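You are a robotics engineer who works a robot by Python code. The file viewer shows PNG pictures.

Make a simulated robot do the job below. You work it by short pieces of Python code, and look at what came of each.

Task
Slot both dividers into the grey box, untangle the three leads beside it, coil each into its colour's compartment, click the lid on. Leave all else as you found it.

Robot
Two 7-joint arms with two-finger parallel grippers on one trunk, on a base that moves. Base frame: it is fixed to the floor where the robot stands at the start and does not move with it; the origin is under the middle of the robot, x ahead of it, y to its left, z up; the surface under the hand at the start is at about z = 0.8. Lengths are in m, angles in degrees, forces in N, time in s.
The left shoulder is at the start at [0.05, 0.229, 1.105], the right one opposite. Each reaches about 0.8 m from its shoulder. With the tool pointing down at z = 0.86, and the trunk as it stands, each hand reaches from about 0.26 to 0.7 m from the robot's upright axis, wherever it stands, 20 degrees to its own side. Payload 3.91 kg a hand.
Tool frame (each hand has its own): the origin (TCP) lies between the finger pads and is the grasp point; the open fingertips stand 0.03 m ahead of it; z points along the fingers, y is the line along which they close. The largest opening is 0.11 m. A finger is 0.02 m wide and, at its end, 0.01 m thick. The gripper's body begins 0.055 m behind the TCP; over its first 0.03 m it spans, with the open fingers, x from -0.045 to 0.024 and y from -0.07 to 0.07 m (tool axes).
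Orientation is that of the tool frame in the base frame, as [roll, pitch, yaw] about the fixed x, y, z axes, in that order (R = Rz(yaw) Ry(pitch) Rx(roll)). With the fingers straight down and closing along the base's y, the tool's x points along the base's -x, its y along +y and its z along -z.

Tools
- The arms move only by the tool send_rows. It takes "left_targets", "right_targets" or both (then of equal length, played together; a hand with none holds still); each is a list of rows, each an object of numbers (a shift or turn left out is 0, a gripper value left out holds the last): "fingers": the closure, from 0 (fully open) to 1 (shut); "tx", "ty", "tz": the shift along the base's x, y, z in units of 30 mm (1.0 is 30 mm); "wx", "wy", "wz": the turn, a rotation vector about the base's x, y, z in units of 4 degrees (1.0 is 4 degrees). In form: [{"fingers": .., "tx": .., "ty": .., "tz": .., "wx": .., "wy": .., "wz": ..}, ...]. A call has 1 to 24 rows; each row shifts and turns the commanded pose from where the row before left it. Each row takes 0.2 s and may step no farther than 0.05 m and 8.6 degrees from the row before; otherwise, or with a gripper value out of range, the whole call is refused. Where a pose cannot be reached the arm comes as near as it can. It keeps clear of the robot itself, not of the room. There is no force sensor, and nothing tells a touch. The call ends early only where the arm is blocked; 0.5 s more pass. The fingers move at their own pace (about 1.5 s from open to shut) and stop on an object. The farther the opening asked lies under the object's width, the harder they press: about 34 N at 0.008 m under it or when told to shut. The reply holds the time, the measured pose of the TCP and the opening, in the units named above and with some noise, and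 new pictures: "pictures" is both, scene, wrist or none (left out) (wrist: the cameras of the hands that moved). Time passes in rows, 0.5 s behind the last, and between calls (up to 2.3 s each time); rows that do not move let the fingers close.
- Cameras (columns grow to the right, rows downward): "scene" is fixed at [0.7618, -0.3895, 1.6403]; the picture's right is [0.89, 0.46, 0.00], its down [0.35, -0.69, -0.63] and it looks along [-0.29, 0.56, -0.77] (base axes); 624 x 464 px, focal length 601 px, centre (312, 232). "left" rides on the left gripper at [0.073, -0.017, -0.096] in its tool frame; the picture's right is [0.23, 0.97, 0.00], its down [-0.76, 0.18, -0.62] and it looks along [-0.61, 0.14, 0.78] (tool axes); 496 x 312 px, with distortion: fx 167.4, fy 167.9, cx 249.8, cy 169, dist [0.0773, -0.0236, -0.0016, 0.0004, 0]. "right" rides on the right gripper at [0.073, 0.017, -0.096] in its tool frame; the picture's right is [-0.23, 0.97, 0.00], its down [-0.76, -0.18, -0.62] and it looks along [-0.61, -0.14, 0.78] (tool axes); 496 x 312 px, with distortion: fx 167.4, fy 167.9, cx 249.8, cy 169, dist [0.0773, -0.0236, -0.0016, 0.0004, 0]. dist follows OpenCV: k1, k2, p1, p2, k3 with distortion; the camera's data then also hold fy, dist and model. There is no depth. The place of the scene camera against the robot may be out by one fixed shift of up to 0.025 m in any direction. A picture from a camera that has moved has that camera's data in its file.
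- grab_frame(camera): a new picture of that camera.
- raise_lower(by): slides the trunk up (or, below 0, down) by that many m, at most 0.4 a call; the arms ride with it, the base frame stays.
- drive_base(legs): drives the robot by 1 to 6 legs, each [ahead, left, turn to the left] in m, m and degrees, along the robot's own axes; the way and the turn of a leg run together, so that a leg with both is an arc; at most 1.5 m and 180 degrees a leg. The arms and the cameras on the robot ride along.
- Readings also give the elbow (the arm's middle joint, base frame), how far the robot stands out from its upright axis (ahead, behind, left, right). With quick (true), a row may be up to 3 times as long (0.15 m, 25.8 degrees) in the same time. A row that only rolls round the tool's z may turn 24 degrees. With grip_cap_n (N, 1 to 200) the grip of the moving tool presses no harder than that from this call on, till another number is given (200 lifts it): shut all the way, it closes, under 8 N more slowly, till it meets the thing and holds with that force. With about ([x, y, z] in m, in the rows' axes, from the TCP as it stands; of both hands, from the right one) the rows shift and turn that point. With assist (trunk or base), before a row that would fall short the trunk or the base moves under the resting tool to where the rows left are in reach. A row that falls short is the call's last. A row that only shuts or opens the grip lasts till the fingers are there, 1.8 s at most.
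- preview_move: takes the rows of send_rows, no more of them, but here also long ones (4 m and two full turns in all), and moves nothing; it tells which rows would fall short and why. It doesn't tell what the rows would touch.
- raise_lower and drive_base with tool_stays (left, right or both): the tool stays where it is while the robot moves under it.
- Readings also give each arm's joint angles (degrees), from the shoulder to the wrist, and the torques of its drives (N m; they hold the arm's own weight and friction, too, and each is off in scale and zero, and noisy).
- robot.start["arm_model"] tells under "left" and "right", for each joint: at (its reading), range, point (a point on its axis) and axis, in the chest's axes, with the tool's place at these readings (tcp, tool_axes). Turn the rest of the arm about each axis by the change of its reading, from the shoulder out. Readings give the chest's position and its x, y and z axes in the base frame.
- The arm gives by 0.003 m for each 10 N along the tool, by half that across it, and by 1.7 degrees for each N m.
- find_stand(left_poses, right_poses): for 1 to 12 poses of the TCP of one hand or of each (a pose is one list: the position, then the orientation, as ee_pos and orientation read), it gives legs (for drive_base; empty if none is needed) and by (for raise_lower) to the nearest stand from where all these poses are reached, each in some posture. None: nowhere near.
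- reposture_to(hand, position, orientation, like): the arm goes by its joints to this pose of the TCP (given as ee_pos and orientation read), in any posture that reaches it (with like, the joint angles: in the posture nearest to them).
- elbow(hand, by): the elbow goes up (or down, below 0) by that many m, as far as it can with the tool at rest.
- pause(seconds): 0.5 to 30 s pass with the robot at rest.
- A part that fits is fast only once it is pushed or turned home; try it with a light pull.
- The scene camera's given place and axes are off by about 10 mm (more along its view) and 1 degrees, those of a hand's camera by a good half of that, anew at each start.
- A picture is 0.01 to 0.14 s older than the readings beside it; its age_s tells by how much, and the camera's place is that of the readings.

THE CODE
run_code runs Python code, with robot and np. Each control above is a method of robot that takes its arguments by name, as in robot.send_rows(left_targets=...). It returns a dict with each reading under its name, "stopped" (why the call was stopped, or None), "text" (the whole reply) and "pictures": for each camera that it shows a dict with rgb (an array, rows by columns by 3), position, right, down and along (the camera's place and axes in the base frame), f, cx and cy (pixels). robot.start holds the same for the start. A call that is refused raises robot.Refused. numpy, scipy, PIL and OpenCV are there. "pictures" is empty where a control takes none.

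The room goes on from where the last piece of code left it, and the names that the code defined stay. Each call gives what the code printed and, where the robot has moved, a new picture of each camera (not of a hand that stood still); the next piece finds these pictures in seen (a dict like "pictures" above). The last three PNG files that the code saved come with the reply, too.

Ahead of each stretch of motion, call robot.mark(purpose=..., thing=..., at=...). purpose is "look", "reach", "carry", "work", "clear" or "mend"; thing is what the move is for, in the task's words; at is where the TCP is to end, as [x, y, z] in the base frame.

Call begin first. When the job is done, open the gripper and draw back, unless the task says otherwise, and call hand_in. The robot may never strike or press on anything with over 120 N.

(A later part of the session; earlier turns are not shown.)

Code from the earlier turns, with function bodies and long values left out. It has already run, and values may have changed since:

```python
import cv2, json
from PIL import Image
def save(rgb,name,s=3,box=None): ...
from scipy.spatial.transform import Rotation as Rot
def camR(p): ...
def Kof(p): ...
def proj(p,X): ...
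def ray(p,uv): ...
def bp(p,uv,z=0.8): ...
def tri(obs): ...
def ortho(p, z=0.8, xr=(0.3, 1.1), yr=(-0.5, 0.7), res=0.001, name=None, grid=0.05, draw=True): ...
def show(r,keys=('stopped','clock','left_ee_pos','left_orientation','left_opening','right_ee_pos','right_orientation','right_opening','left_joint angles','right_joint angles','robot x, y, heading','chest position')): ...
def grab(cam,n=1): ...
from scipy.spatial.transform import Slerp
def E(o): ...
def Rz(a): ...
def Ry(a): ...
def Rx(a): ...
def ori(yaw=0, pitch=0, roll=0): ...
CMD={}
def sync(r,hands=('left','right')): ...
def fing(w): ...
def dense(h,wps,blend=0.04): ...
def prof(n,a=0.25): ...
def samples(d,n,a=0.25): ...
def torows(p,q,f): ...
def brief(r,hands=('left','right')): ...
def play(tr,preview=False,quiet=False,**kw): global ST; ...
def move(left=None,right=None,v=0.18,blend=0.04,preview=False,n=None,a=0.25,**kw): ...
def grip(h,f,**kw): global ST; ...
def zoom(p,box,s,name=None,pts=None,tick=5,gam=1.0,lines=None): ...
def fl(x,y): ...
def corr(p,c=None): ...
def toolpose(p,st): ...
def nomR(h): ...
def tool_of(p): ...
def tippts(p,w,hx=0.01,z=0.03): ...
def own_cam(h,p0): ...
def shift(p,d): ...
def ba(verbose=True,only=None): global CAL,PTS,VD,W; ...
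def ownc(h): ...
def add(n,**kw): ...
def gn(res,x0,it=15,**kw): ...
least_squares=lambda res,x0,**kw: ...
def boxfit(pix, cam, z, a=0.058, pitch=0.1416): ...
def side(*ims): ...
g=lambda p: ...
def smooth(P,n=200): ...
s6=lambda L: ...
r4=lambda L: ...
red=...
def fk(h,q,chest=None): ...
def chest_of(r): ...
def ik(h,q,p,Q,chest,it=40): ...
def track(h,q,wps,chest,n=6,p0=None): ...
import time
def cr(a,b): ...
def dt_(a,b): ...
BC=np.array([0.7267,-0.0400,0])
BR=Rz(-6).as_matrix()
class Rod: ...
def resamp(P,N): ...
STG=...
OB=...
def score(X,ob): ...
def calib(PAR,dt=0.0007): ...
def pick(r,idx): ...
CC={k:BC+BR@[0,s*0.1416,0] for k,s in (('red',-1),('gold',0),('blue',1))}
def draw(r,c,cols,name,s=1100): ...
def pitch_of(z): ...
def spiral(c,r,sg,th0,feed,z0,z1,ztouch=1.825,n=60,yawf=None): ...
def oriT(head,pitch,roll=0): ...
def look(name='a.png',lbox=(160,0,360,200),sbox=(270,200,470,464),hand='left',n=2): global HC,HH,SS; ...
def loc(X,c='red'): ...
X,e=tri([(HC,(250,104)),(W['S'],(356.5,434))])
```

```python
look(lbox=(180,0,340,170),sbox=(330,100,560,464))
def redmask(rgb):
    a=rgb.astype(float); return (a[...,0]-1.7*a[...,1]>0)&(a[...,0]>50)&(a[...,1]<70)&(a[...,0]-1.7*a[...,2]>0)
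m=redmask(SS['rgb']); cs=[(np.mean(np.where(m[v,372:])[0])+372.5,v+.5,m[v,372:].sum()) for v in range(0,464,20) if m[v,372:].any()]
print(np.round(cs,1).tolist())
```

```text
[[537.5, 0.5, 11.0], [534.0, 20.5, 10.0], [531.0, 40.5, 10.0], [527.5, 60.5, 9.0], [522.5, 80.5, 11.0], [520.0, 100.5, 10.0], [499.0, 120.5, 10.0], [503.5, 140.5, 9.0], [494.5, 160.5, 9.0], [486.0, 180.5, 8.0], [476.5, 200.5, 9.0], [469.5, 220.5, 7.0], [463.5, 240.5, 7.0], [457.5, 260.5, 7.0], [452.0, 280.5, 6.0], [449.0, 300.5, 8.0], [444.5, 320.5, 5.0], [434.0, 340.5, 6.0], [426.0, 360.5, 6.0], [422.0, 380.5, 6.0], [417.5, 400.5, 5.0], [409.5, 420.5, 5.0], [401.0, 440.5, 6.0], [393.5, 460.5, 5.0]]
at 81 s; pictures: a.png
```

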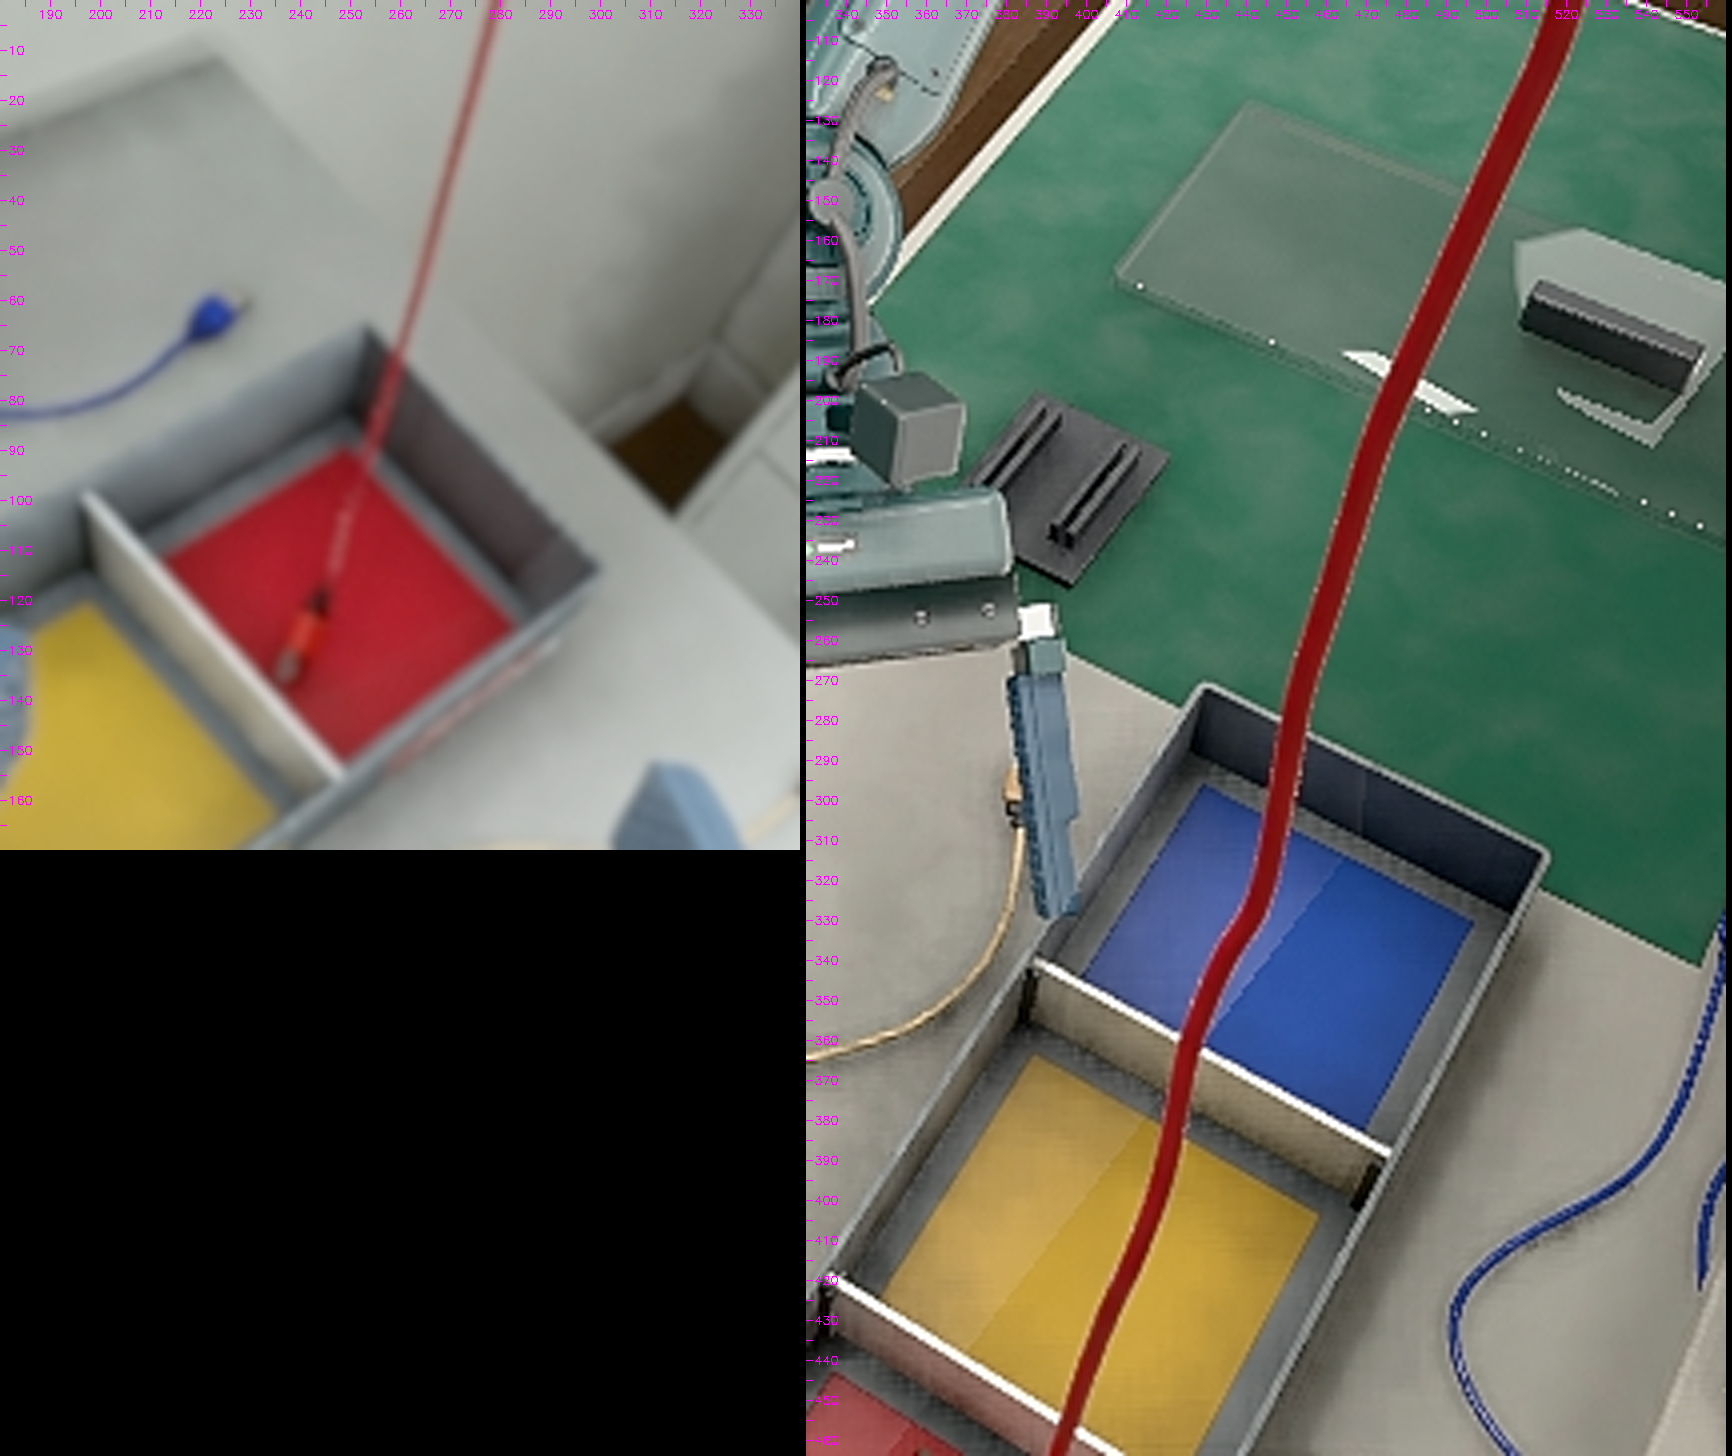

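```python
def match(camA,ptsA,camB,curveB,c='red',rng=(0.05,0.7)):
    cb=smooth(curveB,1500)[0]; out=[]
    for uv in ptsA:
        d=ray(camA,uv)[0]; ts=np.arange(*rng,0.001); X=camA['position']+ts[:,None]*d; p=proj(camB,X)
        e=np.array([np.linalg.norm(cb-q,axis=1).min() for q in p]); i=e.argmin(); out.append(X[i]); print(uv,loc(X[i],c)[0],round(e[i],1),p[i].round())
    return np.array(out)
curS=[c[:2] for c in cs if c[1]!=120.5]+[(383,490)]
Xs=match(HC,[(279,0),(274.5,18),(270,35),(264.5,55),(259,72),(255,85),(251,98)],W['S'],curS)
print(loc(bp(HC,[(237,136)],0.804)),loc(CMD['right'][0]))
```

```text
(279, 0) [ 0.021 -0.025  0.985] 16.7 [366. 490.]
(274.5, 18) [ 0.019 -0.022  0.97 ] 18.5 [364. 490.]
(270, 35) [ 0.016 -0.019  0.953] 20.2 [363. 491.]
(264.5, 55) [ 0.012 -0.014  0.931] 22.0 [361. 491.]
(259, 72) [ 0.009 -0.007  0.909] 22.7 [360. 490.]
(255, 85) [ 0.007 -0.003  0.889] 23.5 [359. 491.]
(251, 98) [0.004 0.003 0.867] 24.5 [359. 490.]
[[-0.016  0.044  0.804]] [[-0.015  0.024  1.77 ]]
at 81 s; pictures: none, as the robot has not moved
```

```python
print(loc(HC['position']))
d=ray(HC,[(279,0),(259,72),(237,136)])@BR; print(np.degrees(np.arctan2(d[:,1],d[:,0])),np.degrees(np.arccos(-d[:,2])))
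n=np.cross(ray(HC,(279,0))[0],[0,0,1])
for uv in curS[::2]:
    d=ray(W['S'],uv)[0]; X=W['S']['position']+d*(n@(HC['position']-W['S']['position']))/(n@d); print(np.round(uv),loc(X)[0],np.linalg.norm(X-W['S']['position']).round(3))
```

```text
[[-0.121  0.183  1.106]]
[-55.68852915 -55.67107862 -53.0209784 ] [64.32924599 49.57651097 30.05533479]
[538.   0.] [ 0.047 -0.063  1.539] 0.165
[531.  40.] [ 0.049 -0.066  1.53 ] 0.166
[522.  80.] [ 0.05  -0.068  1.52 ] 0.17
[504. 140.] [ 0.051 -0.068  1.5  ] 0.182
[486. 180.] [ 0.049 -0.065  1.48 ] 0.197
[470. 220.] [ 0.047 -0.063  1.457] 0.215
[458. 260.] [ 0.047 -0.063  1.434] 0.232
[449. 300.] [ 0.049 -0.066  1.413] 0.248
[434. 340.] [ 0.048 -0.065  1.376] 0.28
[422. 380.] [ 0.049 -0.065  1.337] 0.314
[410. 420.] [ 0.049 -0.065  1.286] 0.359
[394. 460.] [ 0.046 -0.061  1.204] 0.438
at 81 s; pictures: none, as the robot has not moved
```

```python
from scipy.linalg.lapack import dgtsv
EDG=[(0,-0.0715,0.8455),(0,0.0715,0.8455)]+[(1,k*0.0708,0.8455 if abs(k)==3 else 0.8425) for k in (-3,-1,1,3)]
class Rod2(Rod):
    # works in the box frame (x=u, y=v, z)
    def setup(s):
        s.gi=np.full(len(s.x),-1); s.selfc=True
    def step(s,pins,dt,walls=True):
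        B=len(s.x); N=s.N; ar=np.arange(B)
        O,F=s.darb(); K=(s.EI/s.h)[:,None,None]*np.stack([1+0*s.GJ,1+0*s.GJ,s.GJ],-1)[:,None]
        M=K*(O-s.O0); n=np.sqrt(dt_(M,M))[...,None]; M=M*np.minimum(1,s.MY[:,None,None]/(n+1e-12)); s.O0=O-M/K
        M=M+K*s.KS[:,None,None]*O
        if hasattr(s,'Op'): M=M+K*(O-s.Op)*0.5
        s.Op=O
        Mw=(M[...,None,:]@(F[:,:-1]+F[:,1:]))[...,0,:]*.5; T=np.zeros_like(s.t); T[:,:-1]+=Mw; T[:,1:]-=Mw
        f=cr(T,s.t)/s.l[:,None]; Fn=np.zeros_like(s.x); Fn[:,1:]+=f; Fn[:,:-1]-=f; Fn[...,2]-=s.w
        I=s.h/9.81*0.012**2*2; s.om+=dt*dt_(T,s.t)/I; s.om*=1-30*dt
        low=s.x[:,1:,2]<0.8065; fr=np.where(low,0.002*s.h*s.mu[:,None],0); fr[:,-1]=np.where(low[:,-1],s.w[:,-1]*2*0.007,0)
        s.om=np.sign(s.om)*np.maximum(0,abs(s.om)-dt*fr/I)
        s.v+=dt*Fn/s.m[...,None]; s.v*=1-3*dt
        x=s.x; inb=(abs(x[...,0])<0.072)&(abs(x[...,1])<0.214)&walls
        Pn=np.zeros_like(x); Pn[...,2]=np.maximum(0,np.where(inb,0.8045,0.800)-x[...,2])
        if walls:
            du=x[...,0]-np.sign(x[...,0])*0.0715; dv=x[...,1]-(np.clip(np.floor(x[...,1]/0.1416+.5+0.5),-1,2)-.5)*0.1416
            lo=x[...,2]<0.843
            Pn[...,0]+=np.sign(du)*np.maximum(0,0.004-abs(du))*(lo&(abs(x[...,1])<0.215)); Pn[...,1]+=np.sign(dv)*np.maximum(0,0.004-abs(dv))*(lo&(abs(x[...,0])<0.073))
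            mid=(x[:,1:]+x[:,:-1])/2; e=x[:,1:]-x[:,:-1]
            for ax,w0,ok in ((0,np.sign(mid[...,0])*0.0715,abs(mid[...,1])<0.215),(1,(np.clip(np.floor(mid[...,1]/0.1416+1),-1,2)-.5)*0.1416,abs(mid[...,0])<0.073)):
                a0=x[:,:-1,ax]-w0; a1=x[:,:-1,2]-0.8435; u=np.clip(-(a0*e[...,ax]+a1*e[...,2])/(e[...,ax]**2+e[...,2]**2+1e-12),0,1)
                c0=a0+u*e[...,ax]; c1=a1+u*e[...,2]; r=np.sqrt(c0*c0+c1*c1)+1e-9; p=np.maximum(0,0.004-r)*ok/r
                Pn[:,:-1,ax]+=(1-u)*p*c0; Pn[:,1:,ax]+=u*p*c0; Pn[:,:-1,2]+=(1-u)*p*c1; Pn[:,1:,2]+=u*p*c1
        kc=s.h/9.81/dt**2*0.25; Fc=Pn*kc
        fn=np.sqrt(dt_(Fc,Fc))[...,None]; nn=Fc/(fn+1e-12); vn=dt_(s.v,nn)[...,None]
        s.v+=dt*Fc/s.m[...,None]-0.3*vn*nn
        vt=s.v-dt_(s.v,nn)[...,None]*nn; s.anc=s.anc-dt_(s.anc,nn)[...,None]*nn+vt*dt; ft=-(s.anc+vt*dt*2)*kc*.5; a=np.sqrt(dt_(ft,ft))[...,None]; sc=np.minimum(1,s.mu[:,None,None]*fn/(a+1e-12)); s.anc*=sc; s.v+=dt*ft*sc/s.m[...,None]
        y=s.x+dt*s.v; wi=1/s.m
        for i,p0,t0,d0 in pins:
            y[ar,i]=p0; y[ar,i+1]=p0+t0*s.h; wi[ar,i]=1e-3; wi[ar,i+1]=1e-3
        t=s.t; dg=(wi[:,:-1]+wi[:,1:])*1.0002+1e-1; off=np.zeros((B,N)); off[:,:-1]=-wi[:,1:-1]*dt_(t[:,1:],t[:,:-1]); off=off.ravel()[:-1]
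        e=y[:,1:]-y[:,:-1]; C=np.sqrt(dt_(e,e))-s.l
        lam=dgtsv(off.copy(),dg.ravel(),off.copy(),C.ravel())[3].reshape(B,N); s.lam=lam/dt**2; lam=lam[...,None]*t
        y[:,:-1]+=lam*wi[:,:-1,None]; y[:,1:]-=lam*wi[:,1:,None]
        s.v=(y-s.x)/dt; s.x=y; e=y[:,1:]-y[:,:-1]; tn=e/np.sqrt(dt_(e,e))[...,None]
        d=s.d-(dt_(s.d,tn)/(1+dt_(s.t,tn)))[...,None]*(s.t+tn); d=d+cr(tn,d)*(s.om*dt)[...,None]
        for i,p0,t0,d0 in pins: d[ar,i]=d0; s.om[ar,i]=0
        d-=tn*dt_(d,tn)[...,None]; s.d=d/np.sqrt(dt_(d,d))[...,None]; s.t=tn
    def run(s,P,Q,T,dt=0.0006,walls=True):
        n=int(T/dt); u=np.linspace(0,len(P)-1,n+1)[1:]; R=BR.T@Slerp(np.arange(len(P)),Q)(u).as_matrix(); i=np.minimum(u.astype(int),len(P)-2); P=(P-BC)@BR; z=np.zeros(len(s.x),int)
        for k in range(n):
            p=P[i[k]]+(u[k]-i[k])*(P[i[k]+1]-P[i[k]]); s.step([(z,p+R[k]@[-0.012,0,0.0275],R[k][:,0],-R[k][:,2])],dt,walls)
    @property
    def xw(s): return s.x@BR.T+BC
X0=np.c_[resamp(red[::-1,:2],42),np.full(43,0.8)]
STG5=STG+[([([0.60,-0.12,1.892],ori(-5,132)),([0.645,-0.142,1.890],ori(-5,132))],1.5),([([0.645,-0.142,1.826],ori(-5,126)),([0.70,-0.155,1.771],ori(-5,118))],2)]
OB5=OB+[[(HC,[(279,0)])],[(HC,[(279,0),(270,35),(259,72),(251,98),(237,136)]),(W['S'],curS[:-1:2])]]
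def calib(PAR,dt=0.0005):
    a=np.array(PAR); rod=Rod2((X0-BC)@BR,a[:,0],a[:,1],plug=a[:,2],GJ=a[:,3],KS=a[:,4])
    CMD['sim']=[np.array([0.5797,-0.2875,0.8275]),ori(-110),1]; SN=[]
    for k,(wp,T) in enumerate(STG5):
        p,q,f=samples(dense('sim',wp),20); rod.run(p,q,T,dt,walls=k>4); rod.run(p[[-1,-1]],q[[-1,-1]],0.8,dt,walls=k>4); CMD['sim']=[p[-1],q[20],1]; SN.append(rod.xw)
    for b,p in enumerate(PAR): print(p,[round(score(SN[k][b],OB5[k])) for k in (0,1,2,3,5)],SN[3][b,-1].round(3))
    return rod,SN
PAR=[(ei,my,0.3,gj,0) for ei in (1.5e-3,2.6e-3,4.5e-3) for my in (0.012,0.02,0.035,1) for gj in (0.7,0.2)]
t0=time.time(); rod,SN=calib(PAR); print(time.time()-t0)
def draw(X,c,cols,name,s=880,zmax=1.4):
    T=[]
    for L in X-(c-BC)@BR:
        im=np.full((330,270,3),255,np.uint8); f=lambda u,v:(int(135-v*s),int(110-u*s))
        cv2.rectangle(im,f(.07,.069),f(-.07,-.069),(0,0,0),1)
        for a,b in zip(L[:-1],L[1:]):
            col=(0,0,255) if a[2]<0.845 else (255,0,0) if a[2]<0.9 else (255,190,190)
            cv2.line(im,f(*a[:2]),f(*b[:2]),col,2)
            cv2.line(im,(int(135-a[1]*500),int(325-(a[2]-.8)*500)),(int(135-b[1]*500),int(325-(b[2]-.8)*500)),(0,150,0),1)
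        cv2.line(im,(100,302),(170,302),(0,0,0),1); T.append(im)
    while len(T)%cols: T.append(T[0]*0)
    Image.fromarray(np.vstack([np.hstack(T[i:i+cols]) for i in range(0,len(T),cols)])).save(name)
draw(rod.x,CC['red'],6,'a.png')
```

```text
(0.0015, 0.012, 0.3, 0.7, 0) [17, 18, 8, 16, 48] [ 0.643 -0.129  0.825]
(0.0015, 0.012, 0.3, 0.2, 0) [26, 21, 12, 14, 25] [ 0.636 -0.113  0.832]
(0.0015, 0.02, 0.3, 0.7, 0) [12, 14, 6, 19, 37] [ 0.663 -0.117  0.831]
(0.0015, 0.02, 0.3, 0.2, 0) [25, 18, 12, 14, 18] [ 0.638 -0.117  0.846]
(0.0015, 0.035, 0.3, 0.7, 0) [12, 12, 7, 18, 17] [ 0.659 -0.11   0.835]
(0.0015, 0.035, 0.3, 0.2, 0) [25, 18, 12, 13, 19] [ 0.638 -0.117  0.848]
(0.0015, 1, 0.3, 0.7, 0) [12, 12, 7, 18, 17] [ 0.659 -0.11   0.835]
(0.0015, 1, 0.3, 0.2, 0) [25, 18, 12, 13, 19] [ 0.638 -0.117  0.848]
(0.0026, 0.012, 0.3, 0.7, 0) [15, 17, 11, 16, 30] [ 0.627 -0.112  0.831]
(0.0026, 0.012, 0.3, 0.2, 0) [25, 16, 13, 13, 12] [ 0.639 -0.106  0.836]
(0.0026, 0.02, 0.3, 0.7, 0) [7, 11, 13, 24, 41] [ 0.648 -0.131  0.839]
(0.0026, 0.02, 0.3, 0.2, 0) [20, 14, 12, 18, 19] [ 0.646 -0.111  0.856]
(0.0026, 0.035, 0.3, 0.7, 0) [3, 13, 14, 27, 23] [ 0.674 -0.11   0.85 ]
(0.0026, 0.035, 0.3, 0.2, 0) [20, 14, 13, 16, 23] [ 0.65  -0.122  0.877]
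(0.0026, 1, 0.3, 0.7, 0) [3, 13, 14, 27, 17] [ 0.671 -0.104  0.851]
(0.0026, 1, 0.3, 0.2, 0) [20, 14, 13, 16, 23] [ 0.65  -0.122  0.877]
(0.0045, 0.012, 0.3, 0.7, 0) [13, 20, 11, 13, 12] [ 0.629 -0.1    0.834]
(0.0045, 0.012, 0.3, 0.2, 0) [22, 13, 14, 13, 20] [ 0.642 -0.104  0.838]
(0.0045, 0.02, 0.3, 0.7, 0) [6, 9, 18, 20, 20] [ 0.629 -0.098  0.844]
(0.0045, 0.02, 0.3, 0.2, 0) [16, 17, 17, 20, 19] [ 0.648 -0.102  0.861]
(0.0045, 0.035, 0.3, 0.7, 0) [10, 13, 19, 38, 31] [ 0.656 -0.15   0.879]
(0.0045, 0.035, 0.3, 0.2, 0) [14, 19, 16, 27, 27] [ 0.665 -0.132  0.908]
(0.0045, 1, 0.3, 0.7, 0) [11, 19, 22, 50, 39] [ 0.674 -0.18   0.911]
(0.0045, 1, 0.3, 0.2, 0) [14, 19, 17, 30, 29] [ 0.657 -0.148  0.92 ]
78.15656614303589
at 81 s; pictures: a.png
```

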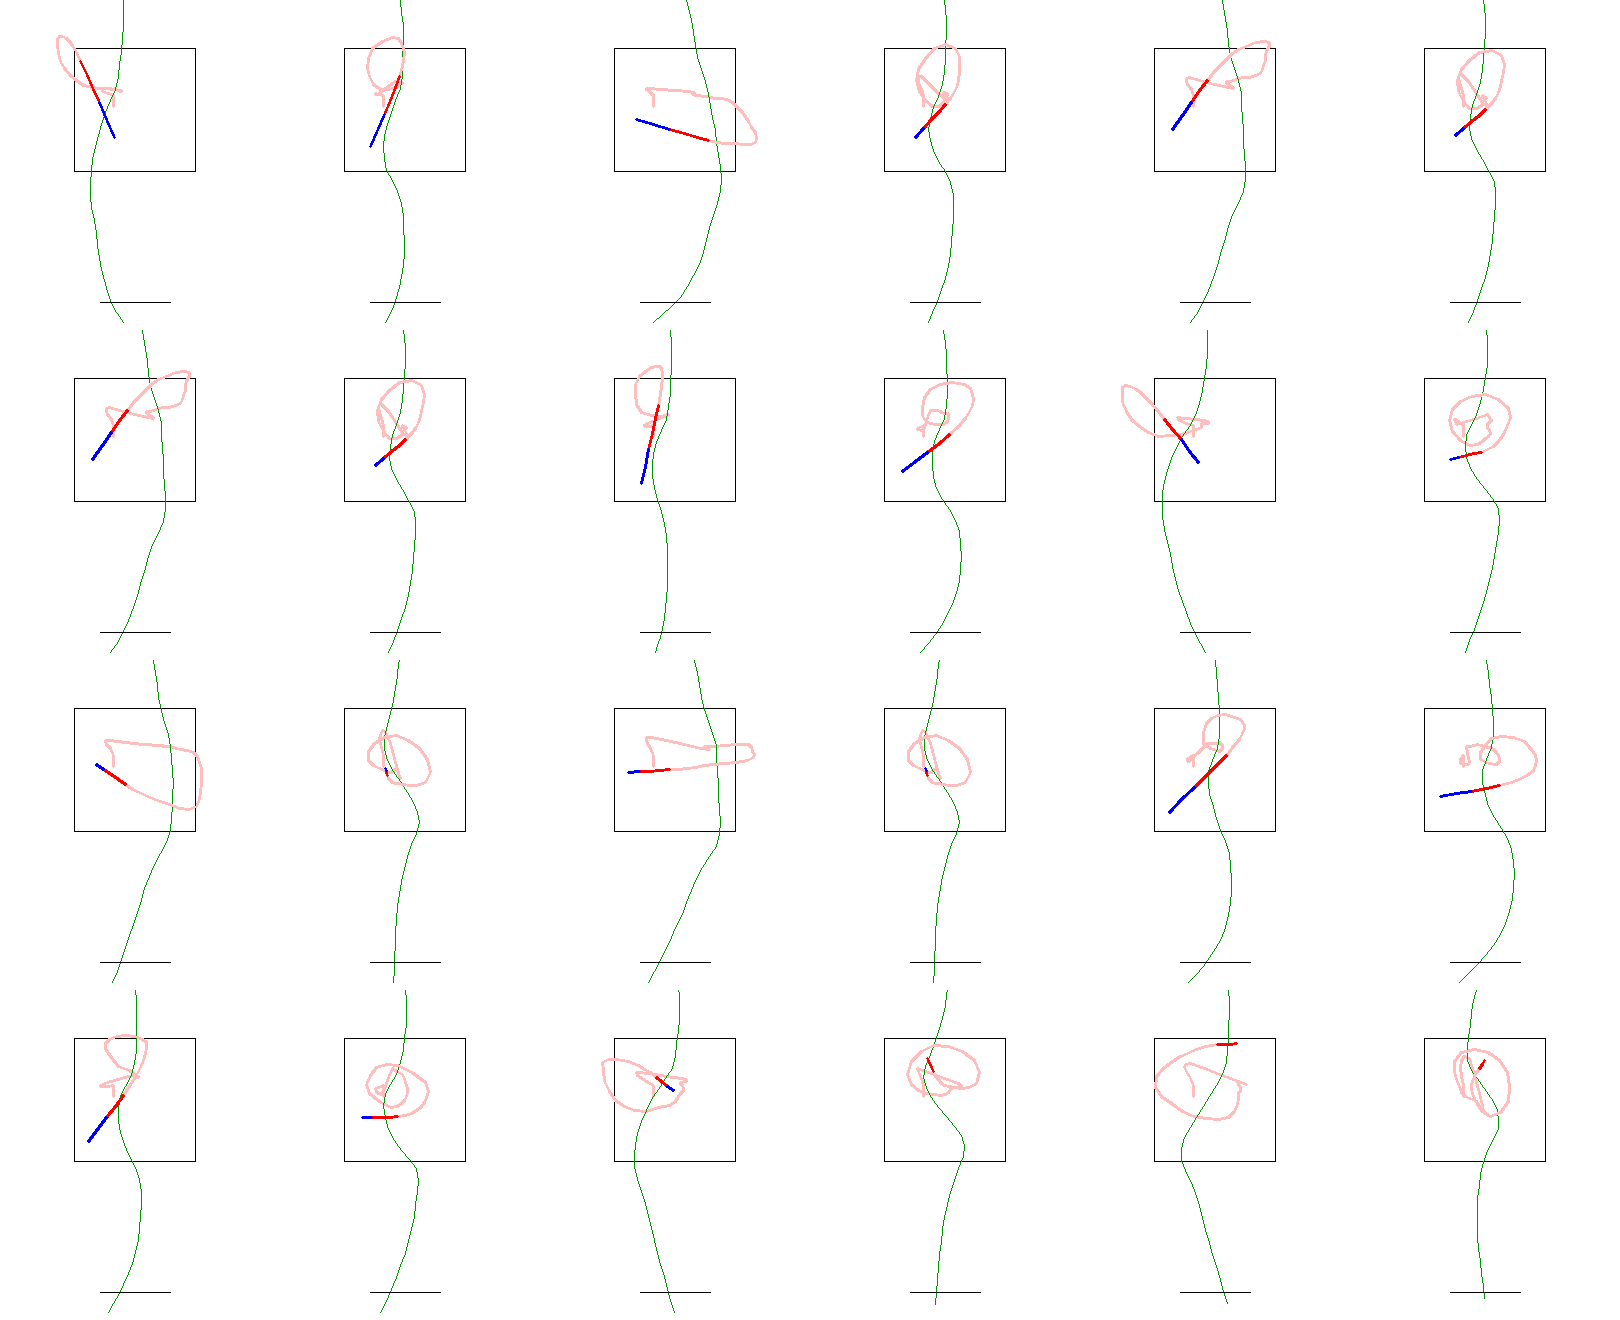

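```python
MOD=[PAR.index(p) for p in [(0.0015,0.02,0.3,0.7,0),(0.0015,1,0.3,0.7,0),(0.0026,0.02,0.3,0.7,0),(0.0026,1,0.3,0.7,0),(0.0045,0.012,0.3,0.7,0),(0.0026,0.012,0.3,0.2,0)]]
base=pick(rod,MOD); C0=(CC['red']-BC)@BR
def rotv(v,w):
    return Rot.from_rotvec(w).apply(v)
def arc(a,b):
    c=np.cross(a,b); n=np.linalg.norm(c,axis=-1,keepdims=True); return c/(n+1e-12)*np.arctan2(n,dt_(a,b)[...,None])
def drive(r,moves,T,dt=0.0007):
    # moves: (segment index, goal position of its upper node, goal tangent, turn about z in rad)
    ar=np.arange(len(r.x)); n=int(T/dt); K=30; TR=[]
    for i,p1,t1,tw in moves:
        p0=r.x[ar,i].copy(); t0=r.t[ar,i].copy(); d0=r.d[ar,i].copy(); tw=np.zeros(len(ar))+tw; ez=np.array([0,0,1.])
        w=arc(t0,rotv(np.broadcast_to(t1,t0.shape).copy(),-tw[:,None]*ez)) if t1 is not None else 0*t0; p1=p0 if p1 is None else p1
        us=np.linspace(0,1,K+1); us=us*us*(3-2*us)
        TR.append((i,np.array([[p0+u*(p1-p0),rotv(rotv(t0,u*w),u*tw[:,None]*ez),rotv(rotv(d0,u*w),u*tw[:,None]*ez)] for u in us])))
    for k in range(1,n+1):
        u=k/n*K; j=min(int(u),K-1); f=u-j
        r.step([(i,*(A[j]+f*(A[j+1]-A[j]))) for i,A in TR],dt)
DN=np.array([0,0,-1.])
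def seg_at(r,z):
    zz=(r.x[:,1:,2]+r.x[:,:-1,2])/2; return np.maximum(2,np.argmax(zz<np.reshape(z,(-1,1)),1))
def wind(X,c=C0):
    out=[]
    for L in X:
        L=L-c; k=np.argmax(L[:,2]<0.87); a=np.unwrap(np.arctan2(L[k:,1],L[k:,0])[::-1]); o=(L[:,2]<0.88)&(abs(L[:,:2]).max(1)>0.074)
        out.append((round((a[-1]-a[0])/6.283,1),int(o.sum())))
    return out
# rows: models; columns: (grip height, low height, top twist per stroke)
VAR=[(0.96,0.865,0),(1.0,0.865,0),(0.93,0.85,0),(0.96,0.865,-0.9),(0.96,0.865,0.9)]
R_=pick(base,np.repeat(np.arange(6),len(VAR))); a=np.tile(np.array(VAR),(6,1)); B=len(a); z0=np.zeros(B,int); ar=np.arange(B); t0=time.time()
top=R_.x[:,0].copy(); top[:,:2]=C0[:2]; drive(R_,[(z0,top+[0,0,0.01],DN,0)],0.8)
for k in range(8):
    i=seg_at(R_,a[:,0]); p=R_.x[ar,i]; g=np.c_[np.tile(C0[:2],(B,1)),a[:,1]+0.0127]
    top=R_.x[:,0].copy(); top[:,2]=np.minimum(top[:,2],g[:,2]+i*R_.h*0.95)
    drive(R_,[(z0,top,DN,a[:,2]),(i,g,DN,0)],0.9); drive(R_,[(z0,None,None,0)],0.4)
    if k in(1,3,6): draw(R_.x,CC['red'],len(VAR),'abc'[[1,3,6].index(k)]+'.png')
    print(k,R_.x[:,0,2].mean().round(2),wind(R_.x),round(time.time()-t0))
```

```text
0 1.71 [(np.float64(0.4), 0), (np.float64(0.4), 0), (np.float64(0.4), 0), (np.float64(0.5), 0), (np.float64(0.4), 0), (np.float64(-0.5), 0), (np.float64(-0.5), 1), (np.float64(-0.5), 0), (np.float64(-0.5), 0), (np.float64(0.5), 0), (np.float64(-0.3), 0), (np.float64(0.8), 0), (np.float64(0.4), 0), (np.float64(-0.3), 0), (np.float64(-0.3), 0), (np.float64(0.3), 0), (np.float64(0.3), 0), (np.float64(0.3), 0), (np.float64(0.5), 0), (np.float64(0.4), 0), (np.float64(0.5), 0), (np.float64(0.8), 0), (np.float64(-0.6), 0), (np.float64(0.5), 0), (np.float64(0.5), 0), (np.float64(0.5), 0), (np.float64(0.6), 0), (np.float64(-0.6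), 0), (np.float64(0.5), 0), (np.float64(0.5), 0)] 13
1 1.64 [(np.float64(-0.5), 0), (np.float64(-0.3), 0), (np.float64(0.5), 0), (np.float64(0.4), 0), (np.float64(-0.5), 0), (np.float64(-0.4), 2), (np.float64(-0.4), 4), (np.float64(-0.5), 1), (np.float64(0.5), 2), (np.float64(-0.5), 2), (np.float64(-1.2), 0), (np.float64(0.7), 0), (np.float64(0.7), 0), (np.float64(0.6), 0), (np.float64(0.5), 0), (np.float64(0.4), 0), (np.float64(0.2), 1), (np.float64(0.2), 0), (np.float64(-0.4), 0), (np.float64(0.3), 0), (np.float64(0.1), 0), (np.float64(-0.1), 0), (np.float64(-0.5), 0), (np.float64(-0.5), 0), (np.float64(-0.3), 0), (np.float64(-0.5), 0), (np.float64(0.4), 0), (np.float64(-0.4), 0), (np.float64(-0.2), 0), (np.float64(0.2), 0)] 22
2 1.56 [(np.float64(-0.5), 1), (np.float64(-0.4), 1), (np.float64(-0.5), 2), (np.float64(-0.6), 0), (np.float64(-0.4), 1), (np.float64(-0.5), 2), (np.float64(-0.6), 12), (np.float64(0.5), 2), (np.float64(0.4), 3), (np.float64(-0.4), 2), (np.float64(-1.2), 0), (np.float64(1.1), 0), (np.float64(-0.4), 0), (np.float64(0.8), 0), (np.float64(0.6), 0), (np.float64(0.4), 0), (np.float64(0.4), 1), (np.float64(0.3), 0), (np.float64(-0.3), 0), (np.float64(0.2), 0), (np.float64(-0.4), 0), (np.float64(0.1), 0), (np.float64(-0.4), 0), (np.float64(-0.6), 0), (np.float64(-0.5), 0), (np.float64(-0.4), 0), (np.float64(0.1), 0), (np.float64(-0.5), 0), (np.float64(0.1), 0), (np.float64(0.1), 0)] 29
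3 1.49 [(np.float64(-0.5), 0), (np.float64(-1.5), 0), (np.float64(-0.6), 2), (np.float64(-0.9), 0), (np.float64(-0.3), 3), (np.float64(-0.4), 3), (np.float64(-0.7), 17), (np.float64(-0.5), 3), (np.float64(0.4), 3), (np.float64(0.5), 2), (np.float64(0.9), 0), (np.float64(1.2), 0), (np.float64(-0.2), 0), (np.float64(0.5), 0), (np.float64(-0.1), 0), (np.float64(0.5), 0), (np.float64(-0.4), 2), (np.float64(0.4), 0), (np.float64(-0.2), 0), (np.float64(0.3), 0), (np.float64(0.1), 0), (np.float64(-0.5), 0), (np.float64(-0.9), 0), (np.float64(-0.6), 0), (np.float64(-0.8), 0), (np.float64(-0.0), 0), (np.float64(0.3), 0), (np.float64(-0.2), 0), (np.float64(0.5), 0), (np.float64(-1.6), 0)] 37
4 1.42 [(np.float64(0.8), 0), (np.float64(-1.4), 0), (np.float64(-0.6), 1), (np.float64(-1.0), 0), (np.float64(-0.6), 4), (np.float64(-0.3), 3), (np.float64(-0.7), 20), (np.float64(-0.8), 0), (np.float64(-0.6), 3), (np.float64(0.7), 7), (np.float64(1.0), 0), (np.float64(1.2), 0), (np.float64(-1.3), 0), (np.float64(1.6), 0), (np.float64(-0.2), 0), (np.float64(0.5), 0), (np.float64(-0.4), 2), (np.float64(0.4), 0), (np.float64(-0.3), 0), (np.float64(0.3), 0), (np.float64(-0.5), 0), (np.float64(-0.5), 0), (np.float64(0.1), 0), (np.float64(-1.1), 0), (np.float64(-0.2), 0), (np.float64(-0.8), 0), (np.float64(-1.3), 0), (np.float64(0.8), 0), (np.float64(0.8), 0), (np.float64(-1.3), 0)] 45
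5 1.35 [(np.float64(0.4), 0), (np.float64(-1.6), 0), (np.float64(-1.6), 0), (np.float64(-1.2), 0), (np.float64(0.3), 5), (np.float64(-0.6), 7), (np.float64(-0.7), 23), (np.float64(-0.9), 0), (np.float64(-0.6), 7), (np.float64(0.9), 9), (np.float64(0.1), 0), (np.float64(1.1), 0), (np.float64(-1.3), 0), (np.float64(1.6), 0), (np.float64(0.0), 0), (np.float64(-0.5), 1), (np.float64(0.6), 13), (np.float64(0.3), 0), (np.float64(0.3), 0), (np.float64(-0.4), 0), (np.float64(0.3), 0), (np.float64(-1.1), 0), (np.float64(0.3), 0), (np.float64(1.6), 0), (np.float64(-1.5), 0), (np.float64(-0.8), 0), (np.float64(-1.0), 0), (np.float64(2.0), 0), (np.float64(0.8), 0), (np.float64(-0.0), 0)] 55
6 1.28 [(np.float64(0.4), 0), (np.float64(-0.3), 0), (np.float64(-1.7), 0), (np.float64(-0.0), 1), (np.float64(0.2), 0), (np.float64(-0.9), 7), (np.float64(-0.8), 28), (np.float64(-1.0), 0), (np.float64(-0.7), 8), (np.float64(0.4), 8), (np.float64(0.6), 0), (np.float64(1.7), 0), (np.float64(-0.9), 0), (np.float64(1.6), 0), (np.float64(-0.4), 0), (np.float64(-0.4), 1), (np.float64(0.7), 16), (np.float64(0.4), 0), (np.float64(-0.2), 0), (np.float64(0.2), 0), (np.float64(0.6), 0), (np.float64(-1.2), 0), (np.float64(0.1), 0), (np.float64(-0.9), 0), (np.float64(-1.0), 0), (np.float64(-0.3), 0), (np.float64(-1.1), 0), (np.float64(0.6), 0), (np.float64(0.7), 0), (np.float64(-1.7), 0)] 65
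7 1.22 [(np.float64(0.5), 0), (np.float64(-0.0), 0), (np.float64(-1.8), 0), (np.float64(0.2), 2), (np.float64(0.2), 1), (np.float64(-1.0), 5), (np.float64(-0.4), 27), (np.float64(-1.1), 0), (np.float64(-0.5), 8), (np.float64(0.5), 11), (np.float64(0.3), 0), (np.float64(1.7), 0), (np.float64(-0.1), 0), (np.float64(2.1), 0), (np.float64(-0.4), 0), (np.float64(-0.4), 1), (np.float64(0.8), 20), (np.float64(0.5), 0), (np.float64(-0.2), 0), (np.float64(0.2), 0), (np.float64(-0.1), 0), (np.float64(-1.3), 0), (np.float64(-0.7), 0), (np.float64(-0.8), 0), (np.float64(-1.3), 0), (np.float64(-1.4), 0), (np.float64(-0.9), 0), (np.float64(1.4), 0), (np.float64(1.1), 0), (np.float64(-1.9), 0)] 75
at 81 s; pictures: a.png, b.png, c.png
```

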